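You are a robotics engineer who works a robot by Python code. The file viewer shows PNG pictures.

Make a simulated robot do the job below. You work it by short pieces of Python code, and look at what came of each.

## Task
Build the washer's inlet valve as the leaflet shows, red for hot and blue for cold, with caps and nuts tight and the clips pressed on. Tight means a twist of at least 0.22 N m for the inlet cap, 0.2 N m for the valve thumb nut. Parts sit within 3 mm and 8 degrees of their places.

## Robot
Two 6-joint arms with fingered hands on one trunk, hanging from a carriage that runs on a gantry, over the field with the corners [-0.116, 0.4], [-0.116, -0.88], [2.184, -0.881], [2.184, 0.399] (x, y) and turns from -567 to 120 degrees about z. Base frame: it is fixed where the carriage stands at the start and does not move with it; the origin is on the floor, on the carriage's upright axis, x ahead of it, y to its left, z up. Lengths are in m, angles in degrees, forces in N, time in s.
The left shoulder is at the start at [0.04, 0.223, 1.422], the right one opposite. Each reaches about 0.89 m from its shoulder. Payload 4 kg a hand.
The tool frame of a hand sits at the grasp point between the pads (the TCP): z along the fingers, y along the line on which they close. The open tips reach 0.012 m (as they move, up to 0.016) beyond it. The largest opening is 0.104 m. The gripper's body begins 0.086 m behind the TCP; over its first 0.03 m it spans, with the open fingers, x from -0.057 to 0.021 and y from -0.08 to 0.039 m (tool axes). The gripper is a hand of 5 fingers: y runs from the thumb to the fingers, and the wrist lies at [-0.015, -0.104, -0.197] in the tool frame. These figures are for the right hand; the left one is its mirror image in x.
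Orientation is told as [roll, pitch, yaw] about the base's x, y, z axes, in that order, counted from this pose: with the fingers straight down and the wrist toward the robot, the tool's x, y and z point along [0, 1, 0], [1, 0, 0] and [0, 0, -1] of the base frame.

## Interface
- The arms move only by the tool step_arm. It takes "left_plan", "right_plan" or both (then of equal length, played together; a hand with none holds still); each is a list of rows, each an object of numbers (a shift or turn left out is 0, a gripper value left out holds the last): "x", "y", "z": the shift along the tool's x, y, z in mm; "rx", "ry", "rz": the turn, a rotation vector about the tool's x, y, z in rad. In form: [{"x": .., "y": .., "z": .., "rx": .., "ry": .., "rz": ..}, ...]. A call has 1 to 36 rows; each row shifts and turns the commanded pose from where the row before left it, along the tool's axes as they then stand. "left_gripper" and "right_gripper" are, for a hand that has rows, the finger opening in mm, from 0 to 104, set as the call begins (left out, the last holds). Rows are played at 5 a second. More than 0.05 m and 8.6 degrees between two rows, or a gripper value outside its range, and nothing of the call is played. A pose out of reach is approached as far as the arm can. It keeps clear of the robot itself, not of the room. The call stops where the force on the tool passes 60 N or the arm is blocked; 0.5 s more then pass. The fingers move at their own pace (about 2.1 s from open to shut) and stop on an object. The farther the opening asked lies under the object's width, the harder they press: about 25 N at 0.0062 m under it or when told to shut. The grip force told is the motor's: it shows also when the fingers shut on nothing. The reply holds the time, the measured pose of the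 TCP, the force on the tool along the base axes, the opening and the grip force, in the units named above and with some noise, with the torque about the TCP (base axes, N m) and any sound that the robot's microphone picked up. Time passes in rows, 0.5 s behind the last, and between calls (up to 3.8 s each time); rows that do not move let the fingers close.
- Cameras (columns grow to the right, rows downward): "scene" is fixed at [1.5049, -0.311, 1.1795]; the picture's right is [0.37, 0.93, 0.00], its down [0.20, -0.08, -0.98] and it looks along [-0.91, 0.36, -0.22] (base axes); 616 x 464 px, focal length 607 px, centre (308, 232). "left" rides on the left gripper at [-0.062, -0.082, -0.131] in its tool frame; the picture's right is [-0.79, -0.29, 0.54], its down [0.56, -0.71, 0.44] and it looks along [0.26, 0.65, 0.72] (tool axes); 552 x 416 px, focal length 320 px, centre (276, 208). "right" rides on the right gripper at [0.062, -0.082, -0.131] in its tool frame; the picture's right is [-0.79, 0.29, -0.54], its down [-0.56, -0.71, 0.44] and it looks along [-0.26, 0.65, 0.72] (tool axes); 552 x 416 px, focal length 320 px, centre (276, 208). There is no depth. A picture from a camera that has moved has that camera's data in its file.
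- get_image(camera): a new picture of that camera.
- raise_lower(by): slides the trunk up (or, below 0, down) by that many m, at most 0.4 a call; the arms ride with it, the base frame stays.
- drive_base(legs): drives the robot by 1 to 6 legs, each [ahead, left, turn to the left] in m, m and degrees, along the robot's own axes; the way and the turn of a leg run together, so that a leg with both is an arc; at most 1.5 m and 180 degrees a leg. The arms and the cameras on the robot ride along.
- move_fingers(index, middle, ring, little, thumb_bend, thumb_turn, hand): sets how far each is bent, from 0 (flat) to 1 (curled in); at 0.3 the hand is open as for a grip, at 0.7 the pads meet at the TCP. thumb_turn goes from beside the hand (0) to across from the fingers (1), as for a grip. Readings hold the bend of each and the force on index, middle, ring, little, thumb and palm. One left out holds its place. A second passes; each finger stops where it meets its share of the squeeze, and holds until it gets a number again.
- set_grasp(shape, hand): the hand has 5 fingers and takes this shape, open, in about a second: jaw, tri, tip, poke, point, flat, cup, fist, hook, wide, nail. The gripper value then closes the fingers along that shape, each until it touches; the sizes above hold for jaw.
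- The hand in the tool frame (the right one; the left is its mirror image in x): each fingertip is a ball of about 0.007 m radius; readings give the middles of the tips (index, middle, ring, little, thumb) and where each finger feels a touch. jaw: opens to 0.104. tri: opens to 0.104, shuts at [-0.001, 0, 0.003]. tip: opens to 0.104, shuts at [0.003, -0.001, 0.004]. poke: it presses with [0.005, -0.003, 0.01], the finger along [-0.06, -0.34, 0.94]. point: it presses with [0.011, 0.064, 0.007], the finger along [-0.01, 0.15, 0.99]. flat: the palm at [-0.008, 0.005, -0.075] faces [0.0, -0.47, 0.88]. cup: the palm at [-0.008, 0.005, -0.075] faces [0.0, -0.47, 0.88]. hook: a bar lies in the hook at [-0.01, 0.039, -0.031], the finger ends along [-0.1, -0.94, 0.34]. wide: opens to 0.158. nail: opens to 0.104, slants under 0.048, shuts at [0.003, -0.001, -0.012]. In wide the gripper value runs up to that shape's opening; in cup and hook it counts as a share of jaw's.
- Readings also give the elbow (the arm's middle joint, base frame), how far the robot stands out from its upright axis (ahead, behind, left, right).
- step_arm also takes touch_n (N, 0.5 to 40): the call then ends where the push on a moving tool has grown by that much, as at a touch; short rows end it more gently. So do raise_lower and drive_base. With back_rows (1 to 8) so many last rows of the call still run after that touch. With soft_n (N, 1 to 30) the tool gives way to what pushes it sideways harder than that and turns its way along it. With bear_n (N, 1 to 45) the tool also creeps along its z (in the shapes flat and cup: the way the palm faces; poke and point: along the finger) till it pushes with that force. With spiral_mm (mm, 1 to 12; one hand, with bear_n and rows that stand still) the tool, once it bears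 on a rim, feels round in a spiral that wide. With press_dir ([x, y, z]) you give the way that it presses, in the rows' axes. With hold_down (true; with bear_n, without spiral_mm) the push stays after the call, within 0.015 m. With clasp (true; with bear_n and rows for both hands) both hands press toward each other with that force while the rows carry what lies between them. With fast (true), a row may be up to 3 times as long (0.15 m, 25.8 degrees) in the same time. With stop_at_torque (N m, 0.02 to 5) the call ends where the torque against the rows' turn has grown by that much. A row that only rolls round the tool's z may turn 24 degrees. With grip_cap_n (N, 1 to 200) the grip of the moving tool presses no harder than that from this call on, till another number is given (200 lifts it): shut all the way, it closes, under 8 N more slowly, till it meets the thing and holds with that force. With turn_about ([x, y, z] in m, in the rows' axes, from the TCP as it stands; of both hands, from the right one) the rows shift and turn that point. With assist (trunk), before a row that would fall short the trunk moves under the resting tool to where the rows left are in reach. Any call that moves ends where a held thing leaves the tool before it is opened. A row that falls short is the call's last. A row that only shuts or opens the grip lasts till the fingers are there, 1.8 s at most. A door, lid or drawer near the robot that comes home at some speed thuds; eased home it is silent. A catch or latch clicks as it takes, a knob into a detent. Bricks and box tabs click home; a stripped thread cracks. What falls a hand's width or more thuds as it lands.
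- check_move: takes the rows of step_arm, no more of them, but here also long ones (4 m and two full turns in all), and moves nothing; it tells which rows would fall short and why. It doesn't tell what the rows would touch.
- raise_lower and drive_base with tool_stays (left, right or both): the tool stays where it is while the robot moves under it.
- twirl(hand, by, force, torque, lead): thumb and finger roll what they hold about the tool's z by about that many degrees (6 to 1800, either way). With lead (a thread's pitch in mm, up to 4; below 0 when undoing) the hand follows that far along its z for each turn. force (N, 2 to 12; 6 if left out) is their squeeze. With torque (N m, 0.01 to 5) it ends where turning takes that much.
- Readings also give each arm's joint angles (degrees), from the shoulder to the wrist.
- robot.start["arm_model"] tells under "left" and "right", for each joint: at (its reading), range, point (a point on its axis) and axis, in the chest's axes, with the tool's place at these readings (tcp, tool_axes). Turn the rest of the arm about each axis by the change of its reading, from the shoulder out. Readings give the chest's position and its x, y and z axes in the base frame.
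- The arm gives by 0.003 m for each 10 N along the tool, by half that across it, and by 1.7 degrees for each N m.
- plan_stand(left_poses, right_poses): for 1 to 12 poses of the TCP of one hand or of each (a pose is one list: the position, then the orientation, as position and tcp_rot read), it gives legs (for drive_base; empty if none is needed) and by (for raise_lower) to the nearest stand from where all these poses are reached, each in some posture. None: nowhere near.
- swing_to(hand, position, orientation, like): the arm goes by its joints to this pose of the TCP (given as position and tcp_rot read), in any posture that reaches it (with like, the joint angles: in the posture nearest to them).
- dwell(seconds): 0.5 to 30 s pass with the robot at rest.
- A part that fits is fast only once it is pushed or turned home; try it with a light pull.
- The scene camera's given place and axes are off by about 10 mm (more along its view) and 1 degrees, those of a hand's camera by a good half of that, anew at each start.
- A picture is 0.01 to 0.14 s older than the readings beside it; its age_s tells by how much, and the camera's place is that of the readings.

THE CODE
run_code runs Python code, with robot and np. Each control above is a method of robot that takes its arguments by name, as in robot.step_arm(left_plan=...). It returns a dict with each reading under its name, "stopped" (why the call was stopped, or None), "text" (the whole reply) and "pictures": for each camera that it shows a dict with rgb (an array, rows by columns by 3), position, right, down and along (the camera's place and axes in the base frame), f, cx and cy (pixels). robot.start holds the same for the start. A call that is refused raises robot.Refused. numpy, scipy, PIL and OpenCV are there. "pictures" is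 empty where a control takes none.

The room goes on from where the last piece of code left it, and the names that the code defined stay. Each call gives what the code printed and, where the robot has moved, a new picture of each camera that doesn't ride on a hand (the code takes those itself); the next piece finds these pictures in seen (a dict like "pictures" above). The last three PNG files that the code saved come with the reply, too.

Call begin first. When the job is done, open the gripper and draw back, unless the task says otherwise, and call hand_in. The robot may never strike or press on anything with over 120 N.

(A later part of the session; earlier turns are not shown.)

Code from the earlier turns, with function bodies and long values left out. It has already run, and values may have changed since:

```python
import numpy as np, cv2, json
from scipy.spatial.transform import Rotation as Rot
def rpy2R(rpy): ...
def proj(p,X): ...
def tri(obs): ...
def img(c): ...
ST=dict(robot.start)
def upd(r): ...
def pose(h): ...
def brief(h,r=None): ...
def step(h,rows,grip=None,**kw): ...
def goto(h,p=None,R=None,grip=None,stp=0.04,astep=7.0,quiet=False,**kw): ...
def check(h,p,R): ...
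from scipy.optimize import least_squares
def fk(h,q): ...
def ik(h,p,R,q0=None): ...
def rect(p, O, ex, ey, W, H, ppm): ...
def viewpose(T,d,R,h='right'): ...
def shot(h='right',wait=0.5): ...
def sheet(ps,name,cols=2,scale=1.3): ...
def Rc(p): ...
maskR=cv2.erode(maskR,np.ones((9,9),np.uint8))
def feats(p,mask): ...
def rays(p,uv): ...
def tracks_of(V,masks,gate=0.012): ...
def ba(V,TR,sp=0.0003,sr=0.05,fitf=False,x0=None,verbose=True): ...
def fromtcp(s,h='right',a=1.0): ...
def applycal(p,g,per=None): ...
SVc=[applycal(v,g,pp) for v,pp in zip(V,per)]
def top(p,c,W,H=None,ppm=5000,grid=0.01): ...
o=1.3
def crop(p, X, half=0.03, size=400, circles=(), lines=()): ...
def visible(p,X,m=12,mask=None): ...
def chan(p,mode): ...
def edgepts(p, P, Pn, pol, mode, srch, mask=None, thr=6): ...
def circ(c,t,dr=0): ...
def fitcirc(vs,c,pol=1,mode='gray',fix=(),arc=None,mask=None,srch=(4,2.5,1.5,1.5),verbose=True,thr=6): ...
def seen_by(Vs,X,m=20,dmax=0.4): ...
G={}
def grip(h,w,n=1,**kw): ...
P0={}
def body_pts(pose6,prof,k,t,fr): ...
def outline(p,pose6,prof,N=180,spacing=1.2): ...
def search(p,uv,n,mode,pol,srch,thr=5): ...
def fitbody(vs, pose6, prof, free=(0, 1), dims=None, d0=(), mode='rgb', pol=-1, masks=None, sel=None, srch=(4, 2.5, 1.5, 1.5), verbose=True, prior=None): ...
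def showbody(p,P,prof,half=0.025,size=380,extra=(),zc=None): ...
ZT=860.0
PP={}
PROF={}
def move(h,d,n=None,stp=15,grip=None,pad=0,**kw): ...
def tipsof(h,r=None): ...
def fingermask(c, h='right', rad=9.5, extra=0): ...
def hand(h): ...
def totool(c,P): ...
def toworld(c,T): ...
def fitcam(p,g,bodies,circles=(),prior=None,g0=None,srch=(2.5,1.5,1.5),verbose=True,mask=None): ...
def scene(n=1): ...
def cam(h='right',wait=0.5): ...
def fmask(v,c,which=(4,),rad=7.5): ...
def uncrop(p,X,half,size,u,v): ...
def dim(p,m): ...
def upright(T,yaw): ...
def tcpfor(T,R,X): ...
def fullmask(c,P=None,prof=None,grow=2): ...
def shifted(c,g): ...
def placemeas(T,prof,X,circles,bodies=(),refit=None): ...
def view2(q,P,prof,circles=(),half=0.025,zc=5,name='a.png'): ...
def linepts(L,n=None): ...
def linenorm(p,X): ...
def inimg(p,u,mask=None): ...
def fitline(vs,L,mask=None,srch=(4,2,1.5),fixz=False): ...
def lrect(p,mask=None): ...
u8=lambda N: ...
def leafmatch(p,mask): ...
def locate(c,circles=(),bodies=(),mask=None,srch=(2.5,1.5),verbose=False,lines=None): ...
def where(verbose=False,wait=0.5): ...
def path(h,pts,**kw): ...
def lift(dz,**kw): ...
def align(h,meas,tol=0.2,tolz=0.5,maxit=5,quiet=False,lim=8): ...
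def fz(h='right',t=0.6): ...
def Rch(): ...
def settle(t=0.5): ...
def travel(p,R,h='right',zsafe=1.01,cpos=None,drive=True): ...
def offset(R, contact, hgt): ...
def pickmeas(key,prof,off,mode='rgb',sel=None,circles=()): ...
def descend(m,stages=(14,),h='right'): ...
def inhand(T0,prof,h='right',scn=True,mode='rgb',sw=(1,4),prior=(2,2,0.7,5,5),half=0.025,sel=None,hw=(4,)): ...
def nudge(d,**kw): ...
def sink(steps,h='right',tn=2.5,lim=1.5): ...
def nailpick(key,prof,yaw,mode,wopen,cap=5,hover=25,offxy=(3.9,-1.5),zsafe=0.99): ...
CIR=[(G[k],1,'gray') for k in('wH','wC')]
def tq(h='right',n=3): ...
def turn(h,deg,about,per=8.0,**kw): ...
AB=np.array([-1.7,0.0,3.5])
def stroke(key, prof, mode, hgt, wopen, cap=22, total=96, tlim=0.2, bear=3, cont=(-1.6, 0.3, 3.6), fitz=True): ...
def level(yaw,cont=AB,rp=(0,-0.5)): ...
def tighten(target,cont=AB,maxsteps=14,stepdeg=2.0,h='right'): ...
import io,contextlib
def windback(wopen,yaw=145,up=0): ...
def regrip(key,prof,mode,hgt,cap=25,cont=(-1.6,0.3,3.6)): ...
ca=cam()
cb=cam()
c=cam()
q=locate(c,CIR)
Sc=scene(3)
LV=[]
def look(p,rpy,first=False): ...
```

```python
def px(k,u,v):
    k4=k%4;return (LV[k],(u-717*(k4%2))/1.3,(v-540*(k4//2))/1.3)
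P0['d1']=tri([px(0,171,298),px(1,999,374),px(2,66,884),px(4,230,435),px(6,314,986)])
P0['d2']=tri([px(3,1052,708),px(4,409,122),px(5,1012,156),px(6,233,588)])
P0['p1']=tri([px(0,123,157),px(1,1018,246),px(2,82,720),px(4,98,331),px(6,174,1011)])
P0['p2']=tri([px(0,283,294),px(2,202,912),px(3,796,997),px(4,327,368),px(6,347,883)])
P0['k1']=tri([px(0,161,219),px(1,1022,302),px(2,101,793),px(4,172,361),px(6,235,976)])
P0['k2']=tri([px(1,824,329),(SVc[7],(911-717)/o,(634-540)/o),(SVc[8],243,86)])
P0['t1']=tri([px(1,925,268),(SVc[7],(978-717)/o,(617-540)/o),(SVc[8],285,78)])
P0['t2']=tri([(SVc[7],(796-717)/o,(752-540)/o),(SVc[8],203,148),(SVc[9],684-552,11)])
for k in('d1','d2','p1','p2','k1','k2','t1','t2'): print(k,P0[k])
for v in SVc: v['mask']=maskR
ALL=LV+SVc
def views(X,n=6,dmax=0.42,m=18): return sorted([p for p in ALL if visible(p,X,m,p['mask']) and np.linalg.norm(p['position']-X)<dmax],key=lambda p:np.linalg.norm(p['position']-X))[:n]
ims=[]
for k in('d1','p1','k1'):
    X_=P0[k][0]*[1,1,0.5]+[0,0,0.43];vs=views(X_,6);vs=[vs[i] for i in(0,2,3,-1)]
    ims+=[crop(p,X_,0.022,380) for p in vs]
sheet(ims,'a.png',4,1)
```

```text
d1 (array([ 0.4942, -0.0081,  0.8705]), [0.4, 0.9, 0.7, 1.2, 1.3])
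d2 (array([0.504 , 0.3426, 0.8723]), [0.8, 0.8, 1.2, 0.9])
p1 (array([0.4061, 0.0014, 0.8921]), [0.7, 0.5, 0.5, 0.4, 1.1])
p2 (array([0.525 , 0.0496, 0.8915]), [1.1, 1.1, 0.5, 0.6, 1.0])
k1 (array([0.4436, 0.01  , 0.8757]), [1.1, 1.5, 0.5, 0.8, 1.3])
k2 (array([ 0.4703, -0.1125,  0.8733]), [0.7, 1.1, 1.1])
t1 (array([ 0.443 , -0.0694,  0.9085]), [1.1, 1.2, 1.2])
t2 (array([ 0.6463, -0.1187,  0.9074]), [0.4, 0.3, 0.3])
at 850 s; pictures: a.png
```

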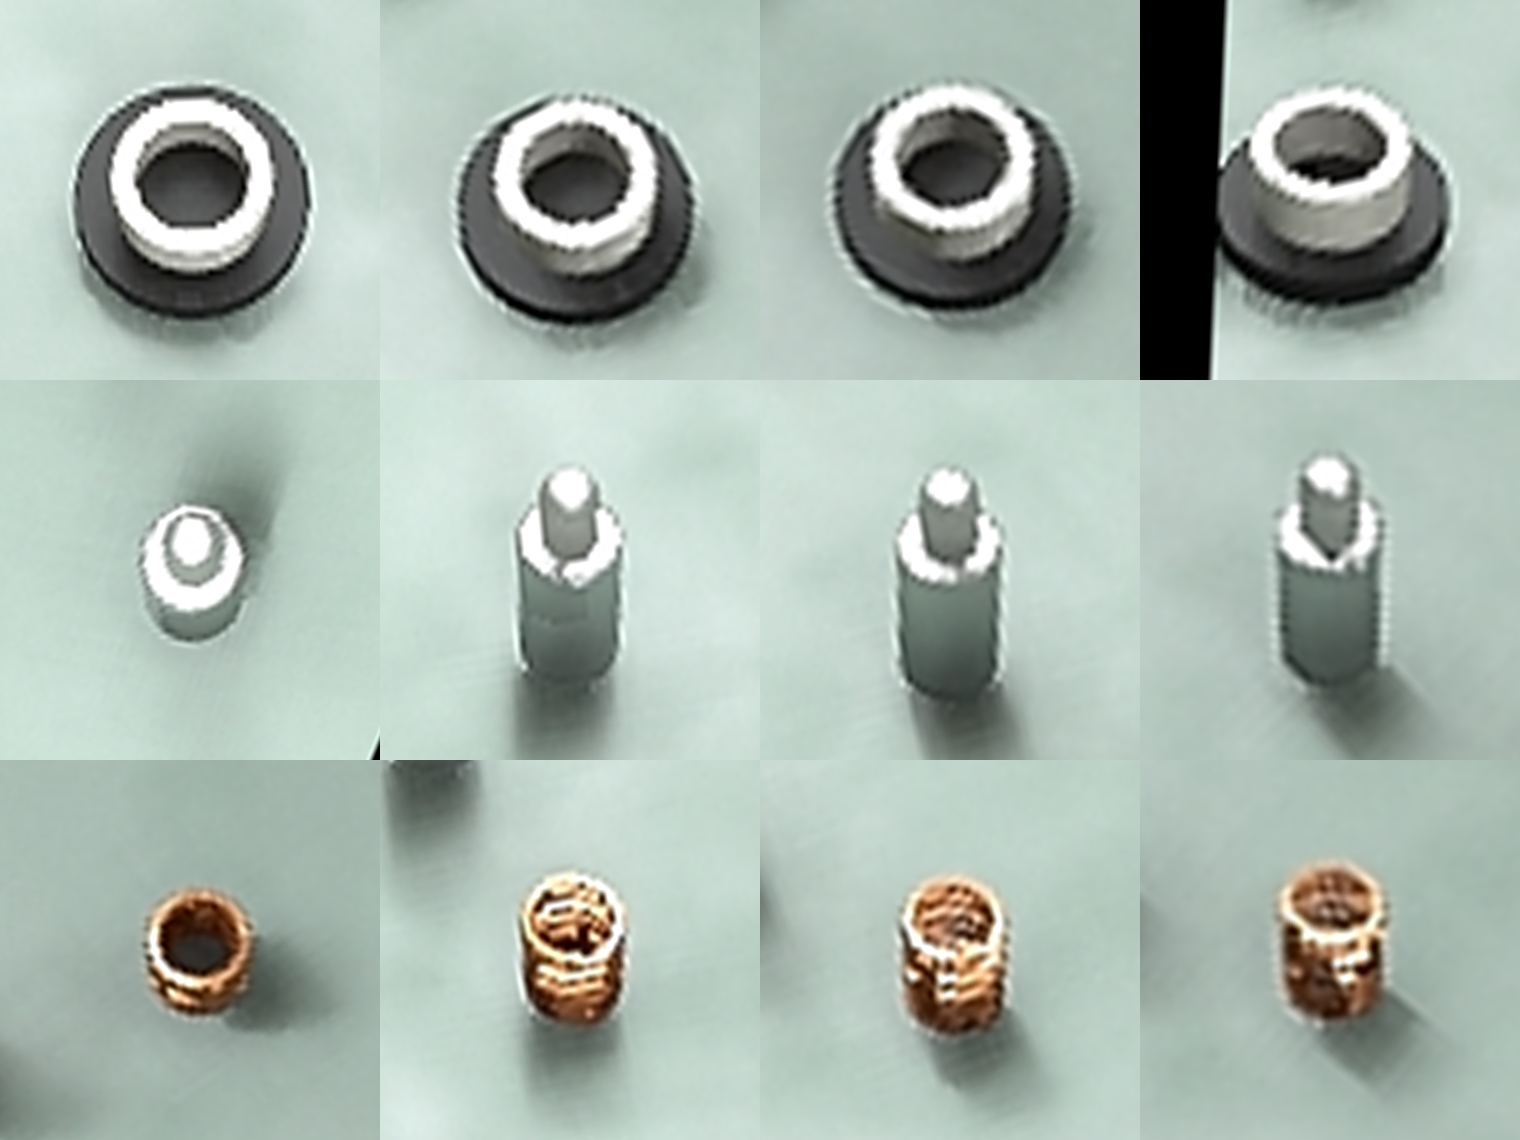

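```python
spec={'d':(lambda d:[(0,d[0],d[1]),(d[0],d[2],d[3])],(3,13.7,11,9.3),'rgb'),'p':(lambda d:[(0,d[0],d[1]),(d[0],d[2],d[3])],(23,6,32,3.2),'rgb'),'k':(lambda d:[(0,d[0],d[1])],(15,5.8),'yellow'),'t':(lambda d:[(0,d[0],d[1]),(d[0],d[2],d[3])],(8,13.7,48,9.7),'rgb')}
ims=[]
for k in('d1','d2','p1','p2','k1','k2','t1','t2'):
    X_=P0[k][0]*[1,1,0.5]+[0,0,0.43];vs=views(X_,7,0.5);f,d0,md=spec[k[0]]
    print(k,end=' ');PP[k],d=fitbody(vs,(*X_[:2]*1000,ZT),f,d0=d0,masks=[v['mask'] for v in vs],mode=md,srch=(3,2,1.5,1.5));PROF[k]=f(d)
    if k[0] in 'dt' : ims+=[showbody(p,PP[k],PROF[k],0.022 if k[0]=='d' else 0.035) for p in (vs[0],vs[-1])]
X_=np.r_[PP['d1'][:2]/1000,0.871];vs=views(X_,6)
fitcirc(vs,(*X_,0.0065),1,arc=(100,260),srch=(2,1.5,1))
fitcirc(vs,(*X_,0.0065),1,arc=(-80,80),srch=(2,1.5,1))
sheet(ims,'a.png',4,1)
```

```text
d1 pose [494.72  -8.15 860.     0.     0.  ] dims [ 3.67 13.65 13.35  6.24] views 7 n 468 med 0.39
d2 pose [505.77 343.85 860.     0.     0.  ] dims [ 4.22 13.47 11.92  6.68] views 5 n 207 med 0.24
p1 pose [406.18   1.08 860.     0.     0.  ] dims [19.72  5.88 32.41  2.21] views 6 n 314 med 0.35
p2 pose [525.82  48.84 860.     0.     0.  ] dims [20.55  5.58 33.6   2.31] views 7 n 352 med 0.41
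k1 pose [444.12   9.98 860.     0.     0.  ] dims [15.51  5.6 ] views 7 n 301 med 0.26
k2 pose [ 472.54 -111.67  860.      0.      0.  ] dims [15.89  5.53] views 3 n 121 med 0.24
t1 pose [446.64 -68.78 860.     0.     0.  ] dims [12.58 13.38 50.49  9.73] views 3 n 262 med 0.31
t2 pose [ 648.62 -117.51  860.      0.      0.  ] dims [ 9.08 13.72 48.98  9.92] views 3 n 305 med 0.14
[494.55  -8.03 873.32   6.58] views 6 n 143 med 0.26
[494.6   -8.08 873.26   6.27] views 6 n 146 med 0.25
at 850 s; pictures: a.png
```

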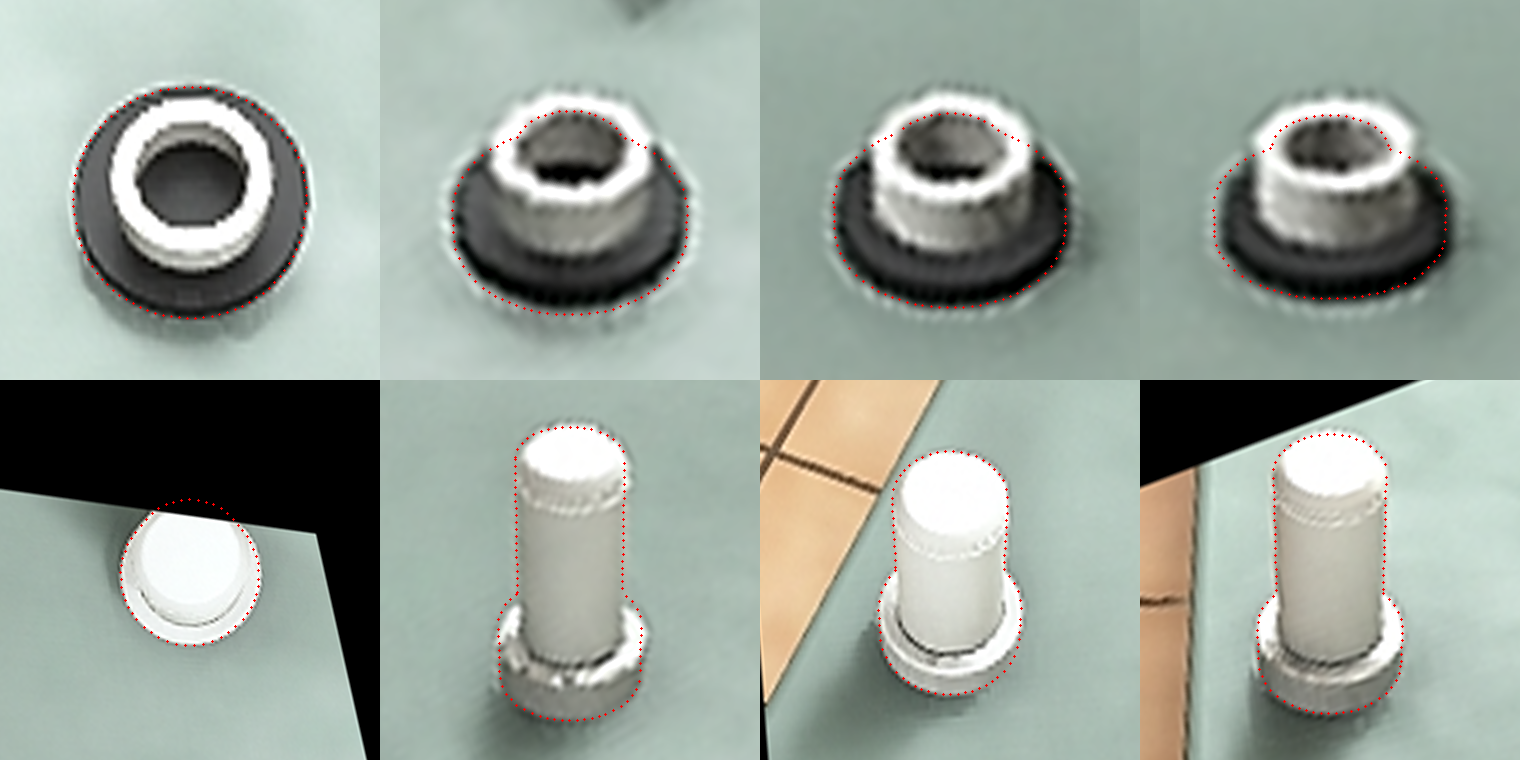

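```python
PROF['d']=[(0,4,13.6),(4,13.8,9.3)]
disc=lambda S,p,P:S[:,0]==0
def pick(key,prof,yaw,hgt,wopen,cap,mode='rgb',pitch=-2.5,cont=(-1.6,0.5,3.6),hover=45,sel=None,stage=16,go=True,zsafe=1.01):
    if abs(ST['right_width']*1000-wopen)>2.5: grip('right',wopen,3)
    Rg=rpy2R([0,pitch,yaw]);off=offset(Rg,cont,hgt)
    travel((PP[key][:3]-Rg@off+[0,0,hover])/1000,Rg,zsafe=zsafe)
    m=pickmeas(key,prof,off,mode=mode,sel=sel)
    c,e=descend(m,(stage,));T0=totool(m.c,m.P);pre=showbody(m.c,m.P,prof,0.03,450)
    if not go: sheet([pre],'b.png',1,1);return m
    grip('right',0,4,grip_cap_n=cap);hand('right')
    c=cam();sheet([pre,showbody(c,toworld(c,T0),prof,0.03,450)],'b.png',2,1)
    lift(20);hand('right')
    return T0
T0=pick('d1',PROF['d'],110,12.0,32,7,sel=disc)
T=inhand(T0,PROF['d'],scn=False,prior=(2,2,0.3,3,3))
```

```text
right t 855.4 p [0.496, -0.0095, 0.9232] rot [-0.1, -2.7, 110.1] F [0.5, -0.1, -0.6] w 0.0314 g 0.0 stop None
  q [2.5, 10.4, 0.0, 101.3, 23.7, -66.1, -20.3] chest [0.2023, -0.5035, 1.4214]
  stage [ -1.9    1.79 -46.86]
  err [ -0.16  -0.22 -15.74] F [-0.52, -0.32, 0.17]
  err [-0.12 -0.57  0.55] F [0.22, 0.15, -0.06]
  err [-0.08 -0.32 -0.84] F [0.0, 0.29, 0.23]
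  err [0.03 0.29 0.05] F [-0.21, -0.15, 0.09]
right w 0.0124 g 5.2 ff [1.6, 3.5, 0.0, 0.1, 5.0, 0.0] tips [[6.3, 10.8, 4.2], [-9.4, 11.5, 4.4], [-0.5, -15.3, 3.3]] F [-0.5, 1.3, 2.3] stop None ['right_touch: [[0.003, 0.0057, 0.003], [-0.0058, 0.0104, 0.0116], -, -, [-0.0005, -0.012, 0.0042]]']
right w 0.0122 g 6.5 ff [2.2, 3.6, 0.0, 0.0, 5.9, 0.0] tips [[6.3, 10.8, 4.2], [-9.6, 11.9, 5.2], [-0.1, -15.2, 1.8]] F [0.6, 0.2, 0.2] stop None ['right_touch: [[0.0029, 0.0063, 0.0024], [-0.0066, 0.01, 0.0122], -, -, [0.0003, -0.0096, 0.0032]]']
pose [495.63  -4.5  873.83   2.42   5.76] dims [] views 1 n 68 med 0.17
(array([-3.3759,  2.4541, 22.1091]), array([-0.0812, -0.0295, -0.9963])) from (array([-1.7253,  0.2399, 15.5552]), array([-0.0018,  0.0456, -0.999 ]))
at 869 s; pictures: scene, b.png, a.png
```

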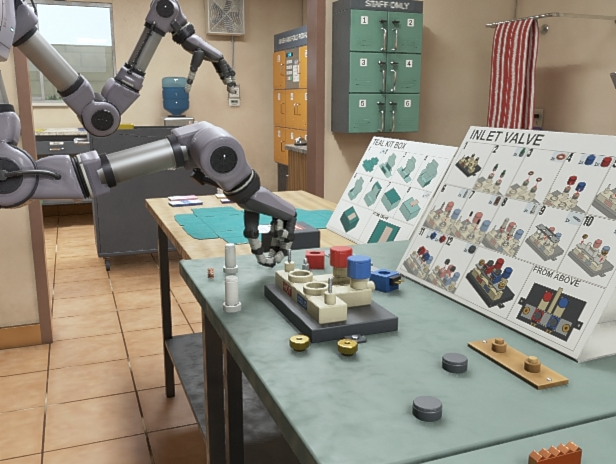

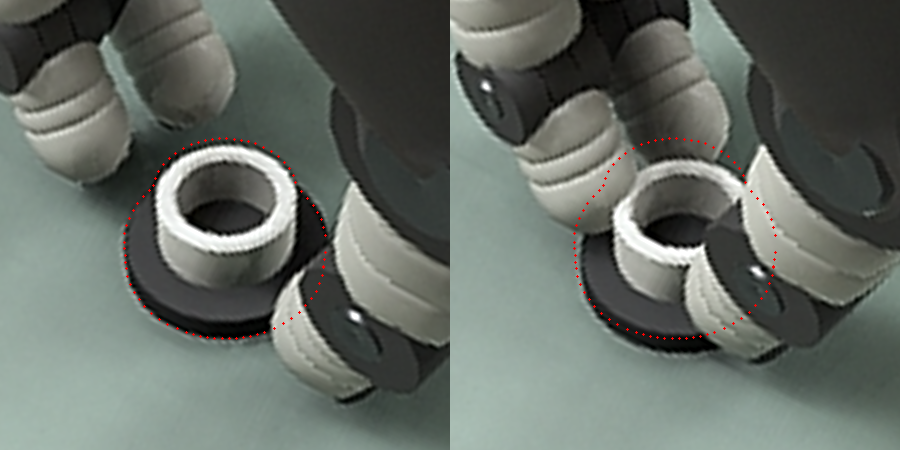

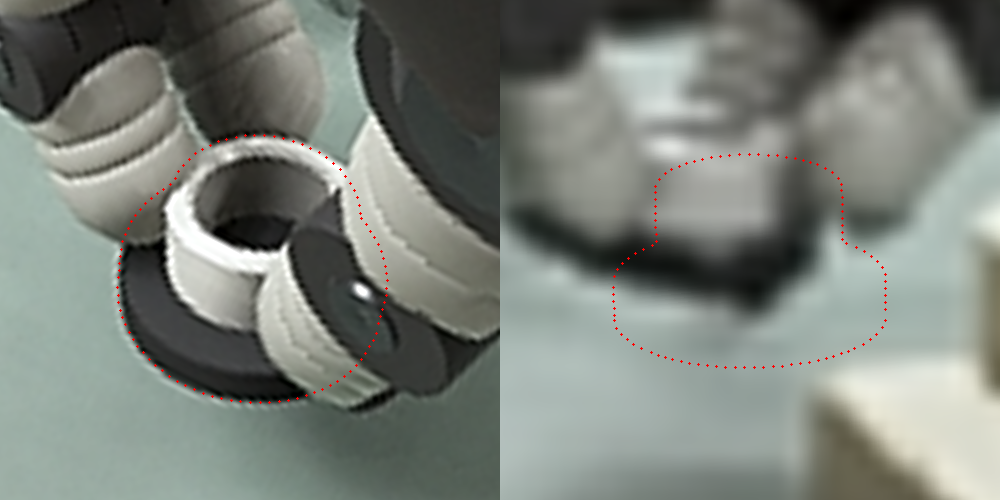

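```python
def fitpart(vs,P,prof,rings=(),free=(0,1),masks=None,mode='rgb',sel=None,srch=(3,2,1.5,1.2),prior=None,verbose=True,pol=-1):
    P=np.array(P,float);Pi=P.copy();free=list(free)
    for sr in srch:
        D=[]
        for i,p in enumerate(vs):
            mk=masks[i] if masks is not None else None
            S=outline(p,P,prof)
            if sel is not None: S=S[sel(S,p,P)]
            S=S[inimg(p,S[:,5:7],mk)] if len(S) else S
            if len(S):
                m,ok=search(p,S[:,5:7],S[:,3:5],mode,pol,sr);D.append((p,prof,S[ok,0].astype(int),S[ok,1],S[ok,2],m[ok],S[ok,3:5]))
            if p['rgb'].shape[1]==552:
              for z,r,pl,md in rings:
                t=np.linspace(0,2*np.pi,60,endpoint=False);k=np.zeros(60,int);pr=[(z,z,r)]
                u=proj(p,body_pts(P,pr,k,t,0*t));tg=proj(p,body_pts(P,pr,k,t+1e-3,0*t))-u
                n=np.c_[tg[:,1],-tg[:,0]];n/=np.linalg.norm(n,axis=1)[:,None];n*=np.sign(((u-u.mean(0))*n).sum(1))[:,None]
                o1=inimg(p,u,mk)
                if o1.sum()<3: continue
                m,ok=search(p,u[o1],n[o1],md,pl,sr);D.append((p,pr,k[o1][ok],t[o1][ok],0*t[o1][ok],m[ok],n[o1][ok]))
        def res(x):
            Q=P.copy();Q[free]=x
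            e=[((proj(p,body_pts(Q,pr,k,t,f))-m)*n).sum(1) for p,pr,k,t,f,m,n in D if len(t)]
            e=np.concatenate(e);e=np.sign(e)*0.4*np.sqrt(np.log1p((e/0.4)**2))
            return np.r_[e,((Q-Pi)/np.array(prior))[free]*0.6] if prior is not None else e
        s=least_squares(res,P[free]);P[free]=s.x
    if verbose: print('pose',np.round(P,2),'n',len(s.fun),'med',round(float(np.median(np.abs(s.fun))),2))
    return P
def ringcircles(P,rings): return [(*body_pts(P,[(z,z,0)],np.array([0]),np.array([0.]),np.array([0.]))[0],r/1000) for z,r,_,_ in rings]
def inhand(T0,prof,rings=(),scn=True,mode='rgb',sw=(1,4),prior=(2,2,0.3,4,4),half=0.025,sel=None,hw=(4,),name='a.png',srch=(3,2,1.5,1.2)):
    c=cam();q=locate(c,CIR,BOD,mask=fullmask(c,toworld(c,T0),prof))
    if q['nl']<8 and np.linalg.norm(c['pf'][:2]-[0.71,0])>0.12: q=c
    vs=[q];ms=[fmask(q,q,hw)];Sc=scene(3)
    if scn: vs.append(Sc);ms.append(fmask(Sc,q,sw))
    P=fitpart(vs,toworld(q,T0),prof,rings,masks=ms,free=(0,1,2,3,4),prior=prior,mode=mode,sel=sel,srch=srch);T=totool(q,P);print(T,'from',T0)
    rc=ringcircles(P,rings);sheet([showbody(q,P,prof,half,450,rc),showbody(Sc,P,prof,half,450)],name,2,1)
    return T
BOD=[((677.35,49.8,922),PROF['cap'],'red'),((741.35,49.8,922),PROF['cap'],'blue')]
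RD=[(13.4,6.45,1,'gray')]
T=inhand((np.array([-0.8,-1.3,15.8]),T0[1]),PROF['d'],RD,scn=False,sel=disc,hw=(0,4))
```

```text
pose [495.49  -9.53 879.71  -3.2    1.54] n 80 med 0.24
(array([-1.4556, -1.9229, 16.0253]), array([-0.0463,  0.0879, -0.9951])) from (array([-0.8, -1.3, 15.8]), array([-0.0018,  0.0456, -0.999 ]))
at 869 s; pictures: scene, a.png
```

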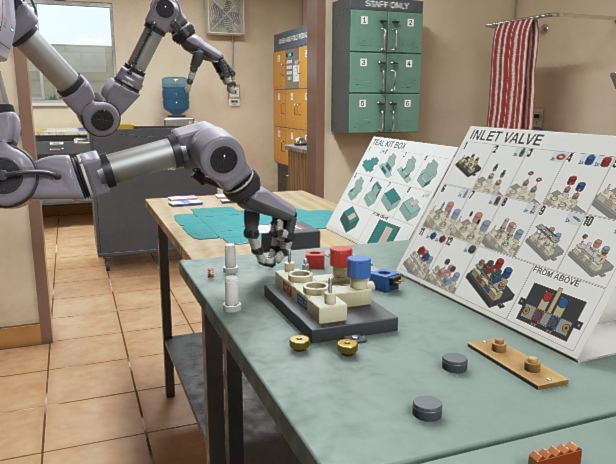

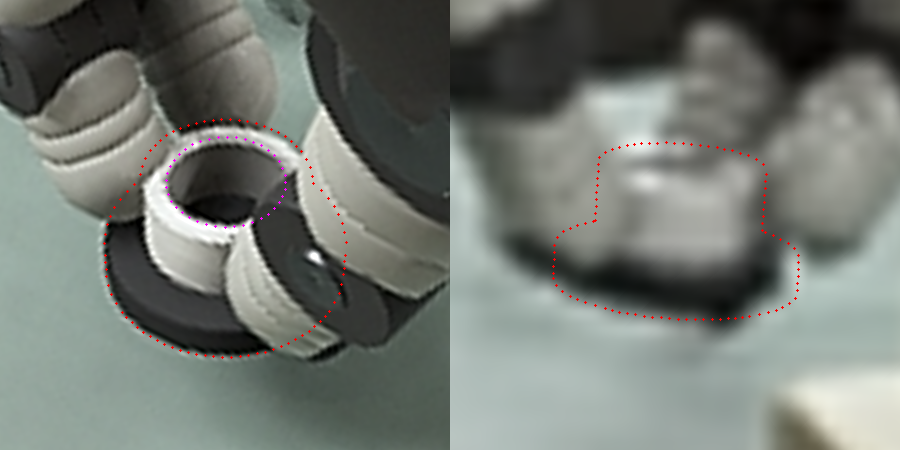

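```python
def placemeas(T,prof,X,rings=(),refit=None,sel=None,hw=(4,)):
    def f(c):
        Pw=toworld(c,T);mk=fullmask(c,Pw,prof,2)
        q=locate(c,CIR,BOD,mask=mk);Pw=toworld(q,T);f.mk=mk
        if refit: Pw=fitpart([q],Pw,prof,rings,masks=[fmask(q,q,hw)],free=(0,1),srch=(2,1.5,1.2),verbose=False,mode=refit,sel=sel,prior=(1,1,1,1,1))
        f.q,f.P=q,Pw
        return np.array(X,float)-Pw[:3]
    return f
WH=np.array([677.4,-17.3]);WC=np.array([741.35,-17.3])
Rp=upright((T[0],(T[1]*2+T0[1])/3),135)
travel(tcpfor(T,Rp,[*WH,945]),Rp,zsafe=1.0)
T=inhand(T,PROF['d'],RD,scn=False,sel=disc,hw=(0,4))
m=placemeas(T,PROF['d'],[*WH,925],RD,'rgb',disc,(0,4));c,e=align('right',m,tol=0.4,tolz=1,maxit=2)
locate(c,CIR,BOD,mask=m.mk,verbose=True)
view2(m.q,m.P,PROF['d'],[G['wH']],half=0.035,name='b.png');hand('right');sheet([dim(c,m.mk)],'c.png',1,1.2)
```

```text
right t 878.0 p [0.6753, -0.0178, 0.9614] rot [-1.7, -4.2, 134.9] F [0.0, 0.7, -0.2] w 0.0079 g 6.6 stop None
  q [3.1, 12.3, 0.0, 109.0, 38.5, -78.7, -39.7] chest [0.4231, -0.4918, 1.4233]
pose [678.71 -19.38 944.88  -6.27   5.18] n 81 med 0.27
(array([-0.3131, -3.3975, 16.149 ]), array([-0.1724,  0.0868, -0.9812])) from (array([-1.4556, -1.9229, 16.0253]), array([-0.0463,  0.0879, -0.9951]))
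  err [ -1.14   2.15 -19.84] F [-0.57, -0.22, -0.29]
  err [ 0.2  -0.    0.76] F [-0.23, 0.23, -0.06]
corr [ 0.04  0.13 -0.85] rot [ 0.021  0.148 -0.034] edges 114 med 0.18 leaf 12 0.03
right w 0.0092 g 7.5 ff [3.5, 2.2, 0.0, 0.1, 5.0, 0.0] tips [[5.9, 9.6, 3.7], [-10.5, 8.8, 3.6], [0.3, -14.8, 2.2]] F [0.1, 0.2, 0.0] stop None ['right_touch: [[0.0024, 0.0046, 0.0046], [-0.0062, 0.0047, 0.0054], -, -, [-0.0024, -0.0157, 0.0083]]']
at 881 s; pictures: scene, a.png, b.png, c.png
```

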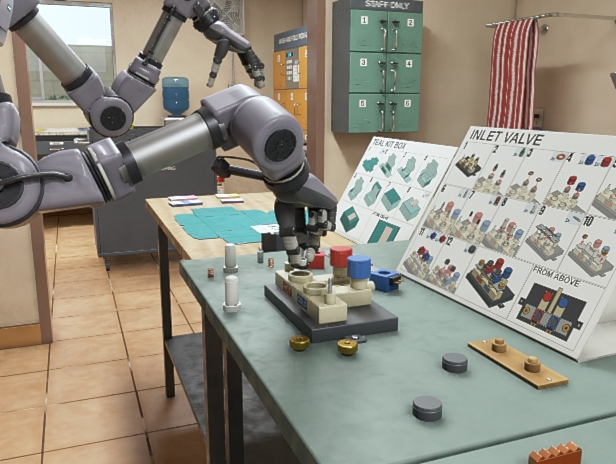

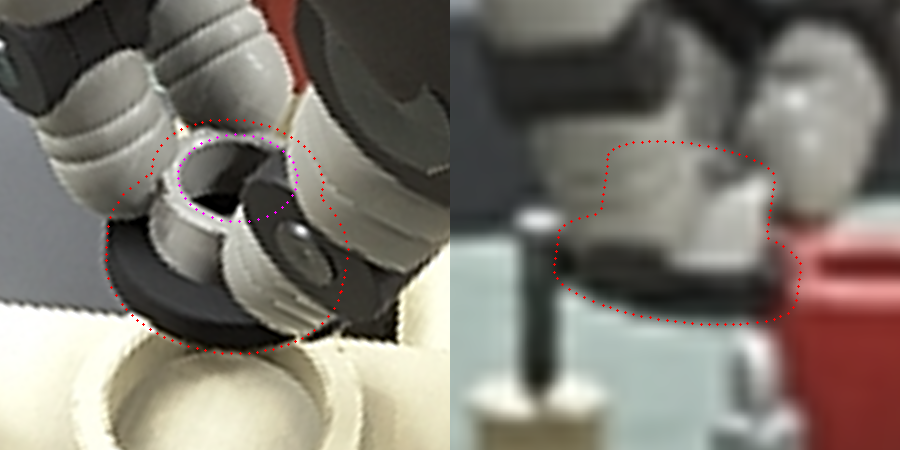

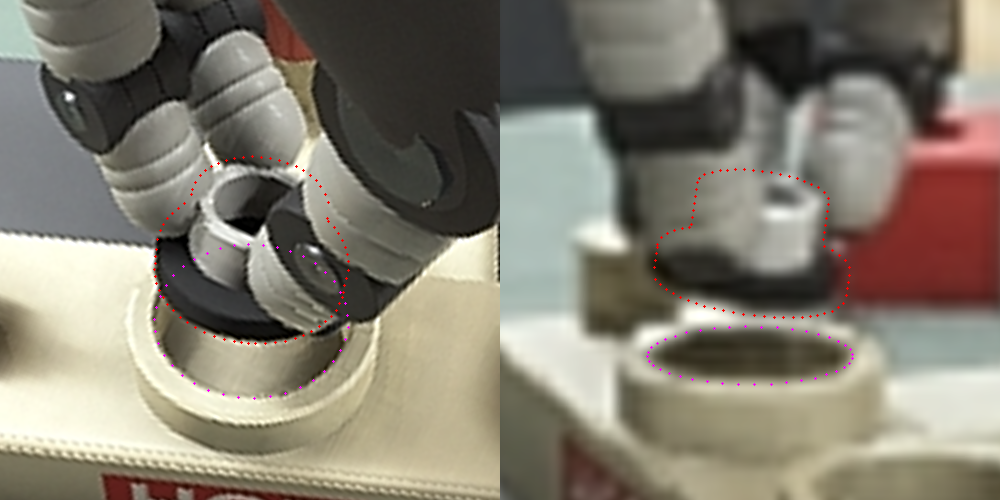

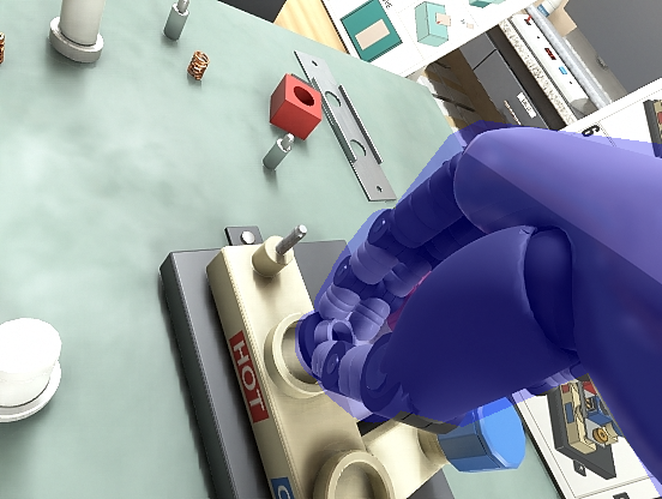

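```python
T=(totool(m.q,m.P)[0]*[1,1,0]+[0,0,15.3],T[1])
def retilt(T,frac=1.0):
    settle();p,R=pose('right');Rn_=upright(T,ST['right_tcp_rot'][2])
    Rn_=Rot.from_rotvec(Rot.from_matrix(Rn_@R.T).as_rotvec()*frac).as_matrix()@R
    goto('right',p+R@T[0]/1000-Rn_@T[0]/1000,Rn_,astep=2.5)
retilt(T,0.7)
T=inhand(T,PROF['d'],RD,scn=True,sw=(4,),sel=disc,hw=(0,4),prior=(2,2,1,4,4))
m=placemeas(T,PROF['d'],[*WH,918],RD,'rgb',disc,(0,4));c,e=align('right',m,tol=0.3,tolz=0.7,maxit=3)
view2(m.q,m.P,PROF['d'],[G['wH']],half=0.03,name='b.png');hand('right')
```

```text
right t 882.6 p [0.6744, -0.018, 0.9434] rot [-7.5, -4.6, 135.5] F [0.8, -0.1, -0.5] w 0.0093 g 6.8 stop None
pose [677.71 -18.32 924.75  -7.66   1.11] n 96 med 0.19
(array([ 0.2574, -3.7326, 16.269 ]), array([-0.2368,  0.1605, -0.9582])) from (array([-0.1937, -3.2451, 15.3   ]), array([-0.1724,  0.0868, -0.9812]))
  err [-0.42  0.97 -6.8 ] F [0.44, 0.06, 0.37]
  err [-0.42 -0.07  0.01] F [-0.1, -0.44, -0.29]
  err [-0.49 -0.06  0.  ] F [-0.31, -0.09, -0.2]
  err [-0.74 -0.1   0.08] F [0.05, -0.36, 0.26]
right w 0.0087 g 7.0 ff [3.5, 2.2, 0.1, 0.0, 5.0, 0.1] tips [[6.2, 8.1, 3.9], [-10.5, 8.8, 3.6], [0.0, -14.1, 2.5]] F [-0.5, 0.1, 0.0] stop None ['right_touch: [[0.0036, 0.0052, 0.006], [-0.006, 0.0055, 0.0053], -, -, [-0.0023, -0.0151, 0.0069]]']
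at 889 s; pictures: scene, a.png, b.png
```

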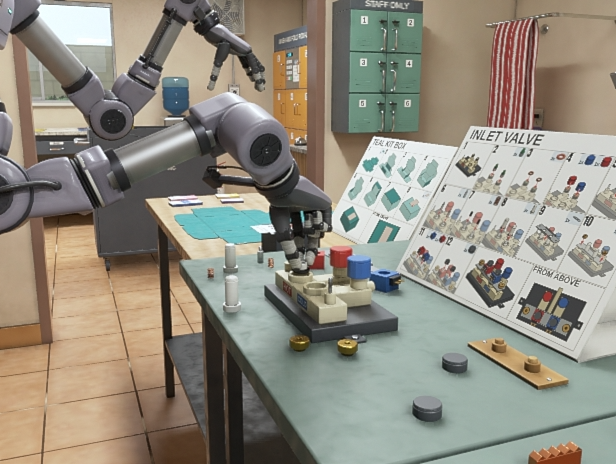

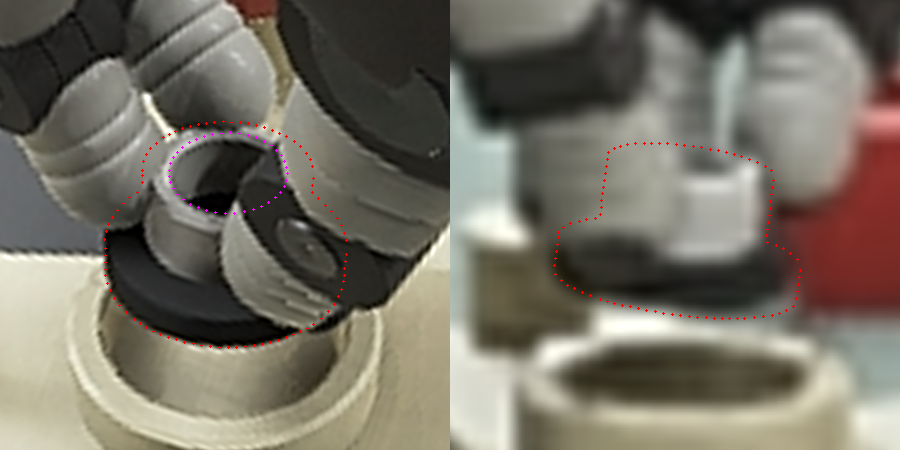

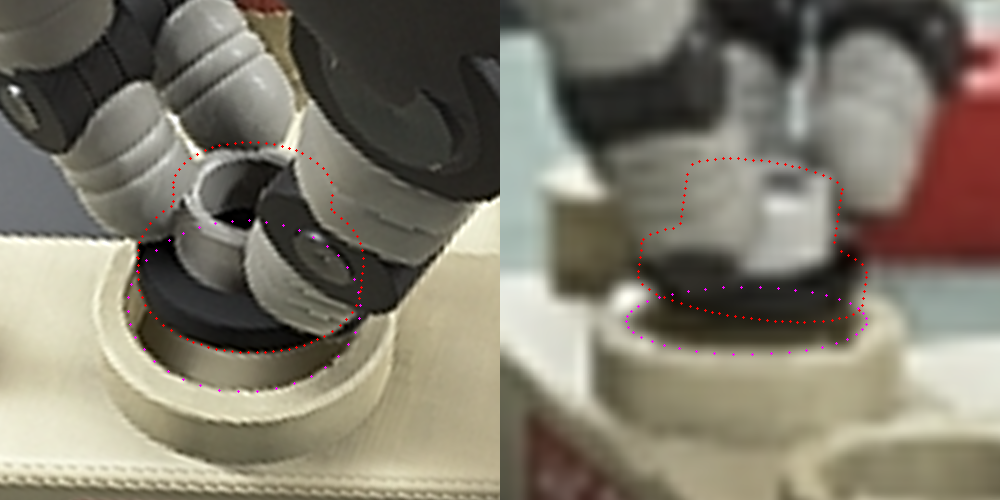

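```python
nudge([-0.95,0])
ok=sink((-3,-3,-2,-2),tn=3,lim=1.0)
c=cam();e=m(c);print(m.P)
view2(m.q,m.P,PROF['d'],[G['wH']],half=0.03,name='b.png');hand('right')
```

```text
-3 None [0.6748, -0.0155, 0.9325] [-0.05 -0.34 -0.51] [3.5, 2.1, 0.1, 0.1, 5.1, 0.0]
-3 None [0.6737, -0.016, 0.9276] [-0.13  0.02  0.1 ] [3.5, 2.1, 0.1, 0.1, 5.0, 0.0]
-2 None [0.6749, -0.0163, 0.9272] [0.06 0.08 1.35] [5.3, 2.0, 0.0, 0.0, 5.1, 0.0]
[677.2017 -16.6026 910.316   -7.7127   1.1412]
right w 0.0082 g 7.4 ff [5.4, 2.0, 0.1, 0.0, 5.0, 0.0] tips [[6.2, 8.1, 3.9], [-10.5, 8.8, 3.6], [0.0, -14.1, 2.5]] F [-0.1, 0.6, 1.3] stop None ['right_touch: [[0.005, 0.0062, 0.007], [-0.0057, 0.005, 0.0053], -, -, [0.0001, -0.0144, 0.0067]]']
at 894 s; pictures: scene, b.png
```

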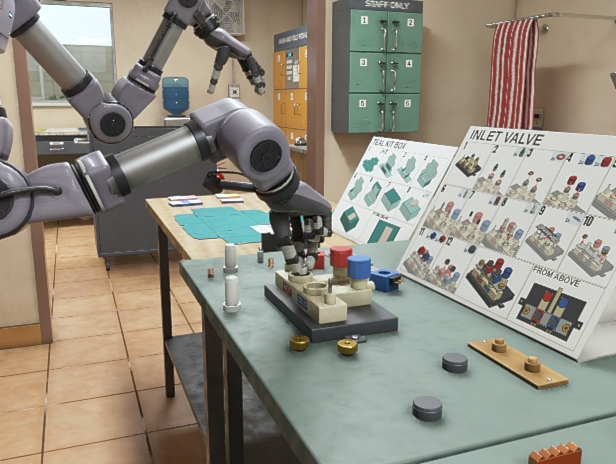

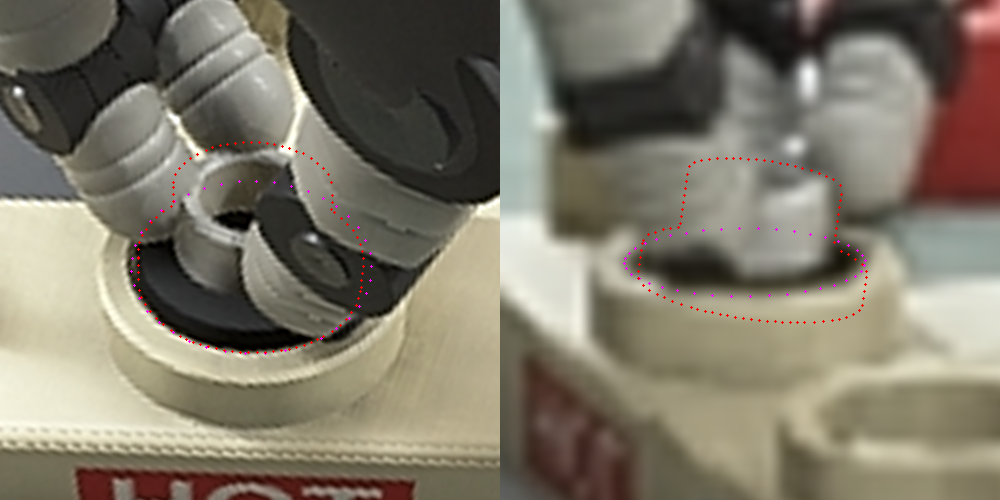

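```python
lift(0.7)
grip('right',28,3);hand('right');lift(25)
c=cam();q1=locate(c,CIR,BOD,verbose=True)
goto('right',[0.70,-0.005,0.975],[0,0,100],quiet=True);c=cam();q2=locate(c,CIR,BOD,verbose=True);Sc=scene(3)
none=lambda S,p,P:S[:,0]<0
PD1=fitpart([q1,q2],(*WH,905,0,0),PROF['d'],RD,free=(0,1,2),masks=[fmask(v,v,(0,4)) for v in(q1,q2)],sel=none,srch=(4,3,2,1.2))
sheet([showbody(v,PD1,PROF['d'],0.025,450,ringcircles(PD1,RD)) for v in (q1,q2,Sc)],'a.png',3,1)
```

```text
right w 0.029 g 0.1 ff [0.0, 0.0, 0.1, 0.0, 0.1, 0.0] tips [[6.8, 20.9, 3.8], [-9.4, 21.9, 4.4], [-0.1, -21.2, 2.8]] F [-0.7, -0.8, 0.1] stop None []
corr [-0.06 -1.13 -0.48] rot [0.001 0.065 0.046] edges 141 med 0.14 leaf 20 0.04
corr [-0.2   0.16 -1.12] rot [ 0.039 -0.012  0.035] edges 179 med 0.14 leaf 61 0.04
pose [677.45 -17.12 904.84   0.     0.  ] n 120 med 0.08
at 900 s; pictures: scene, a.png
```

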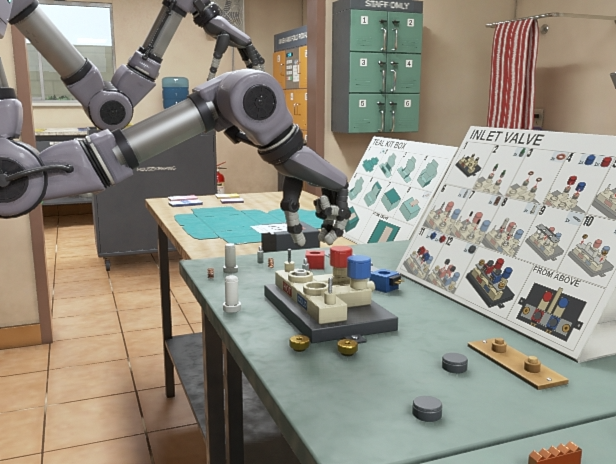

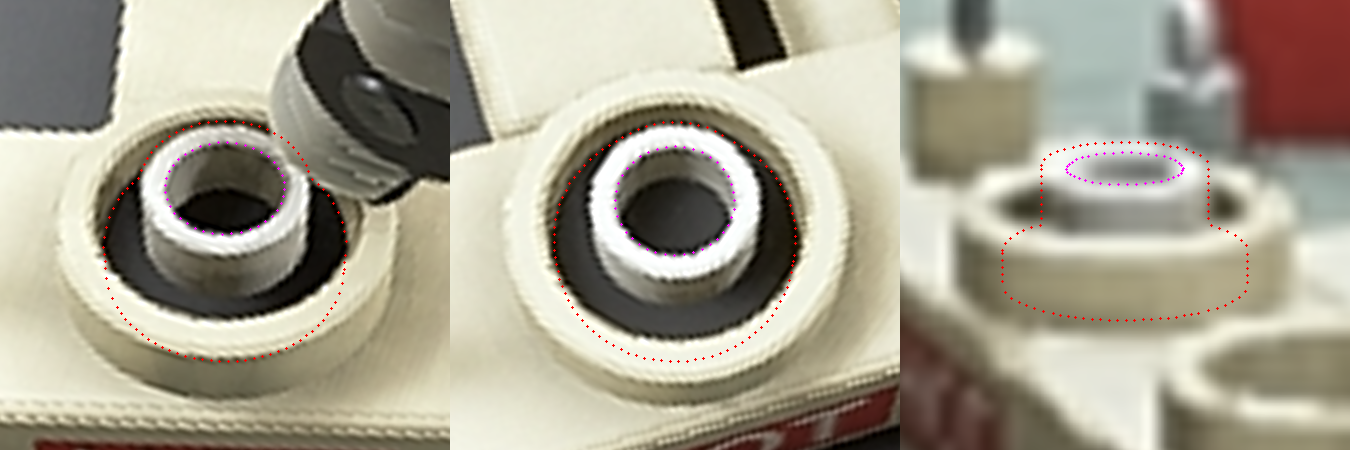

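```python
grip('right',30,2)
Rg=rpy2R([0,-2.5,35]);off=offset(Rg,(-1.6,0.0,3.6),12.9)
travel([0.44,0.14,1.01],Rg)
travel([0.455,0.345,0.94],Rg)
m=pickmeas('d2',PROF['d'],off,sel=disc);c=cam();e=m(c);print(e,m.P)
sheet([c['rgb'],showbody(m.c,m.P,PROF['d'],0.03,416)],'a.png',2,1.4)
```

```text
right t 910.6 p [0.4401, 0.1411, 1.0106] rot [0.0, -2.8, 35.1] F [0.2, -0.5, -0.3] w 0.0302 g 0.1 stop None
  q [7.0, 12.1, 0.0, 103.7, -19.7, -86.6, 52.0] chest [0.0112, -0.3335, 1.4228]
right t 916.1 p [0.4547, 0.3438, 0.9395] rot [-0.1, -2.3, 35.2] F [1.2, 0.0, -0.3] w 0.0302 g 0.2 stop None
  q [3.1, 10.1, 0.0, 95.2, -22.2, -75.6, 56.6] chest [0.0276, -0.1225, 1.4212]
[ 50.9257   0.9002 -63.3115] [506.4859 343.3158 860.       0.       0.    ]
at 917 s; pictures: scene, a.png
```

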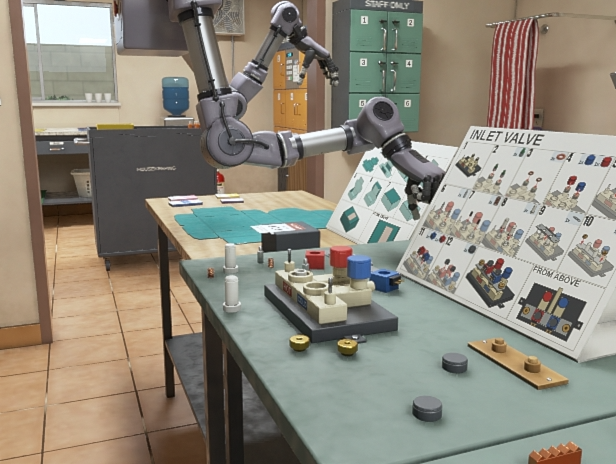

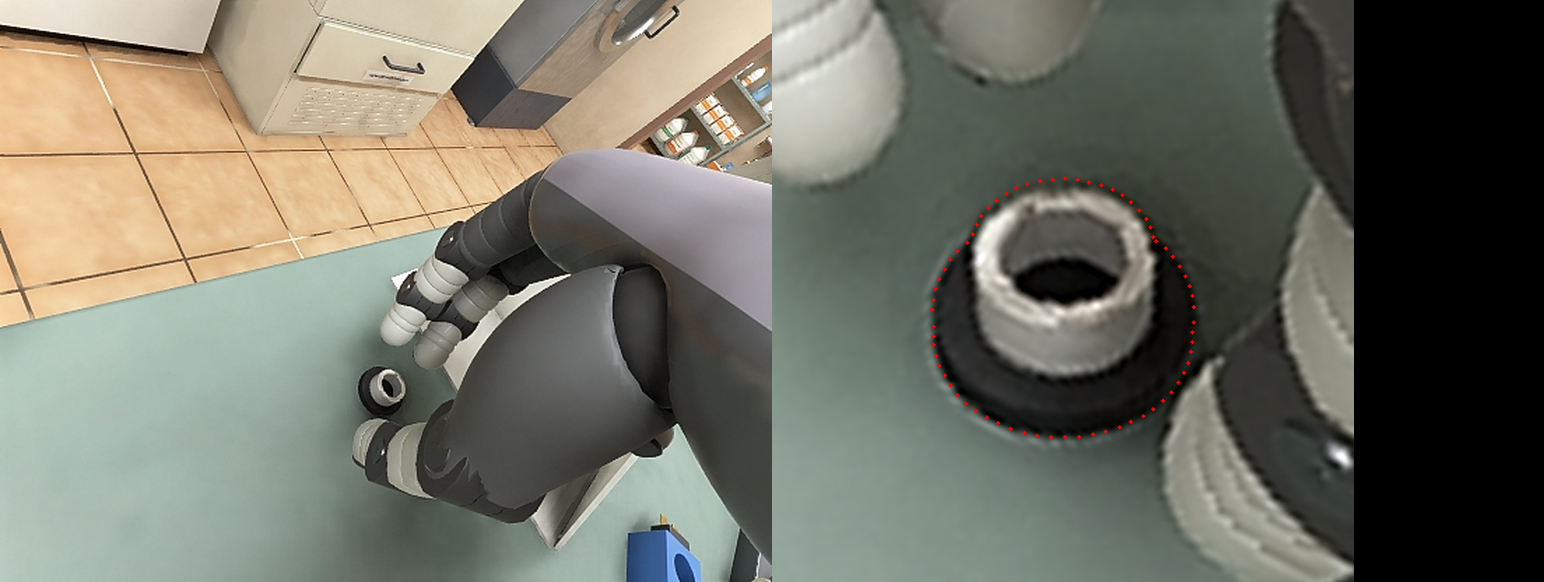

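```python
PP['d2']=m.P.copy()
r=move('right',[0,0,-46],stp=12,touch_n=4);print(r['stopped'],r['right_position'])
r=nudge([30,0],touch_n=3);print(r['stopped'])
c=cam();e=m(c);print(e,m.P)
r=nudge(e,touch_n=3);print(r['stopped'],fz())
c=cam();e=m(c);print(e,m.P);Sc=scene(2)
sheet([c['rgb'],crop(Sc,(0.53,0.32,0.96),0.13,416)],'a.png',2,1.4)
```

```text
None [0.4547, 0.3436, 0.8948]
None
[ 20.4531   1.2567 -17.3182] [506.5317 343.5571 860.       0.       0.    ]
None [ 0.1  -0.04  0.03]
[  0.5838   0.531  -17.4208] [506.6545 343.3065 860.       0.       0.    ]
at 923 s; pictures: scene, a.png
```

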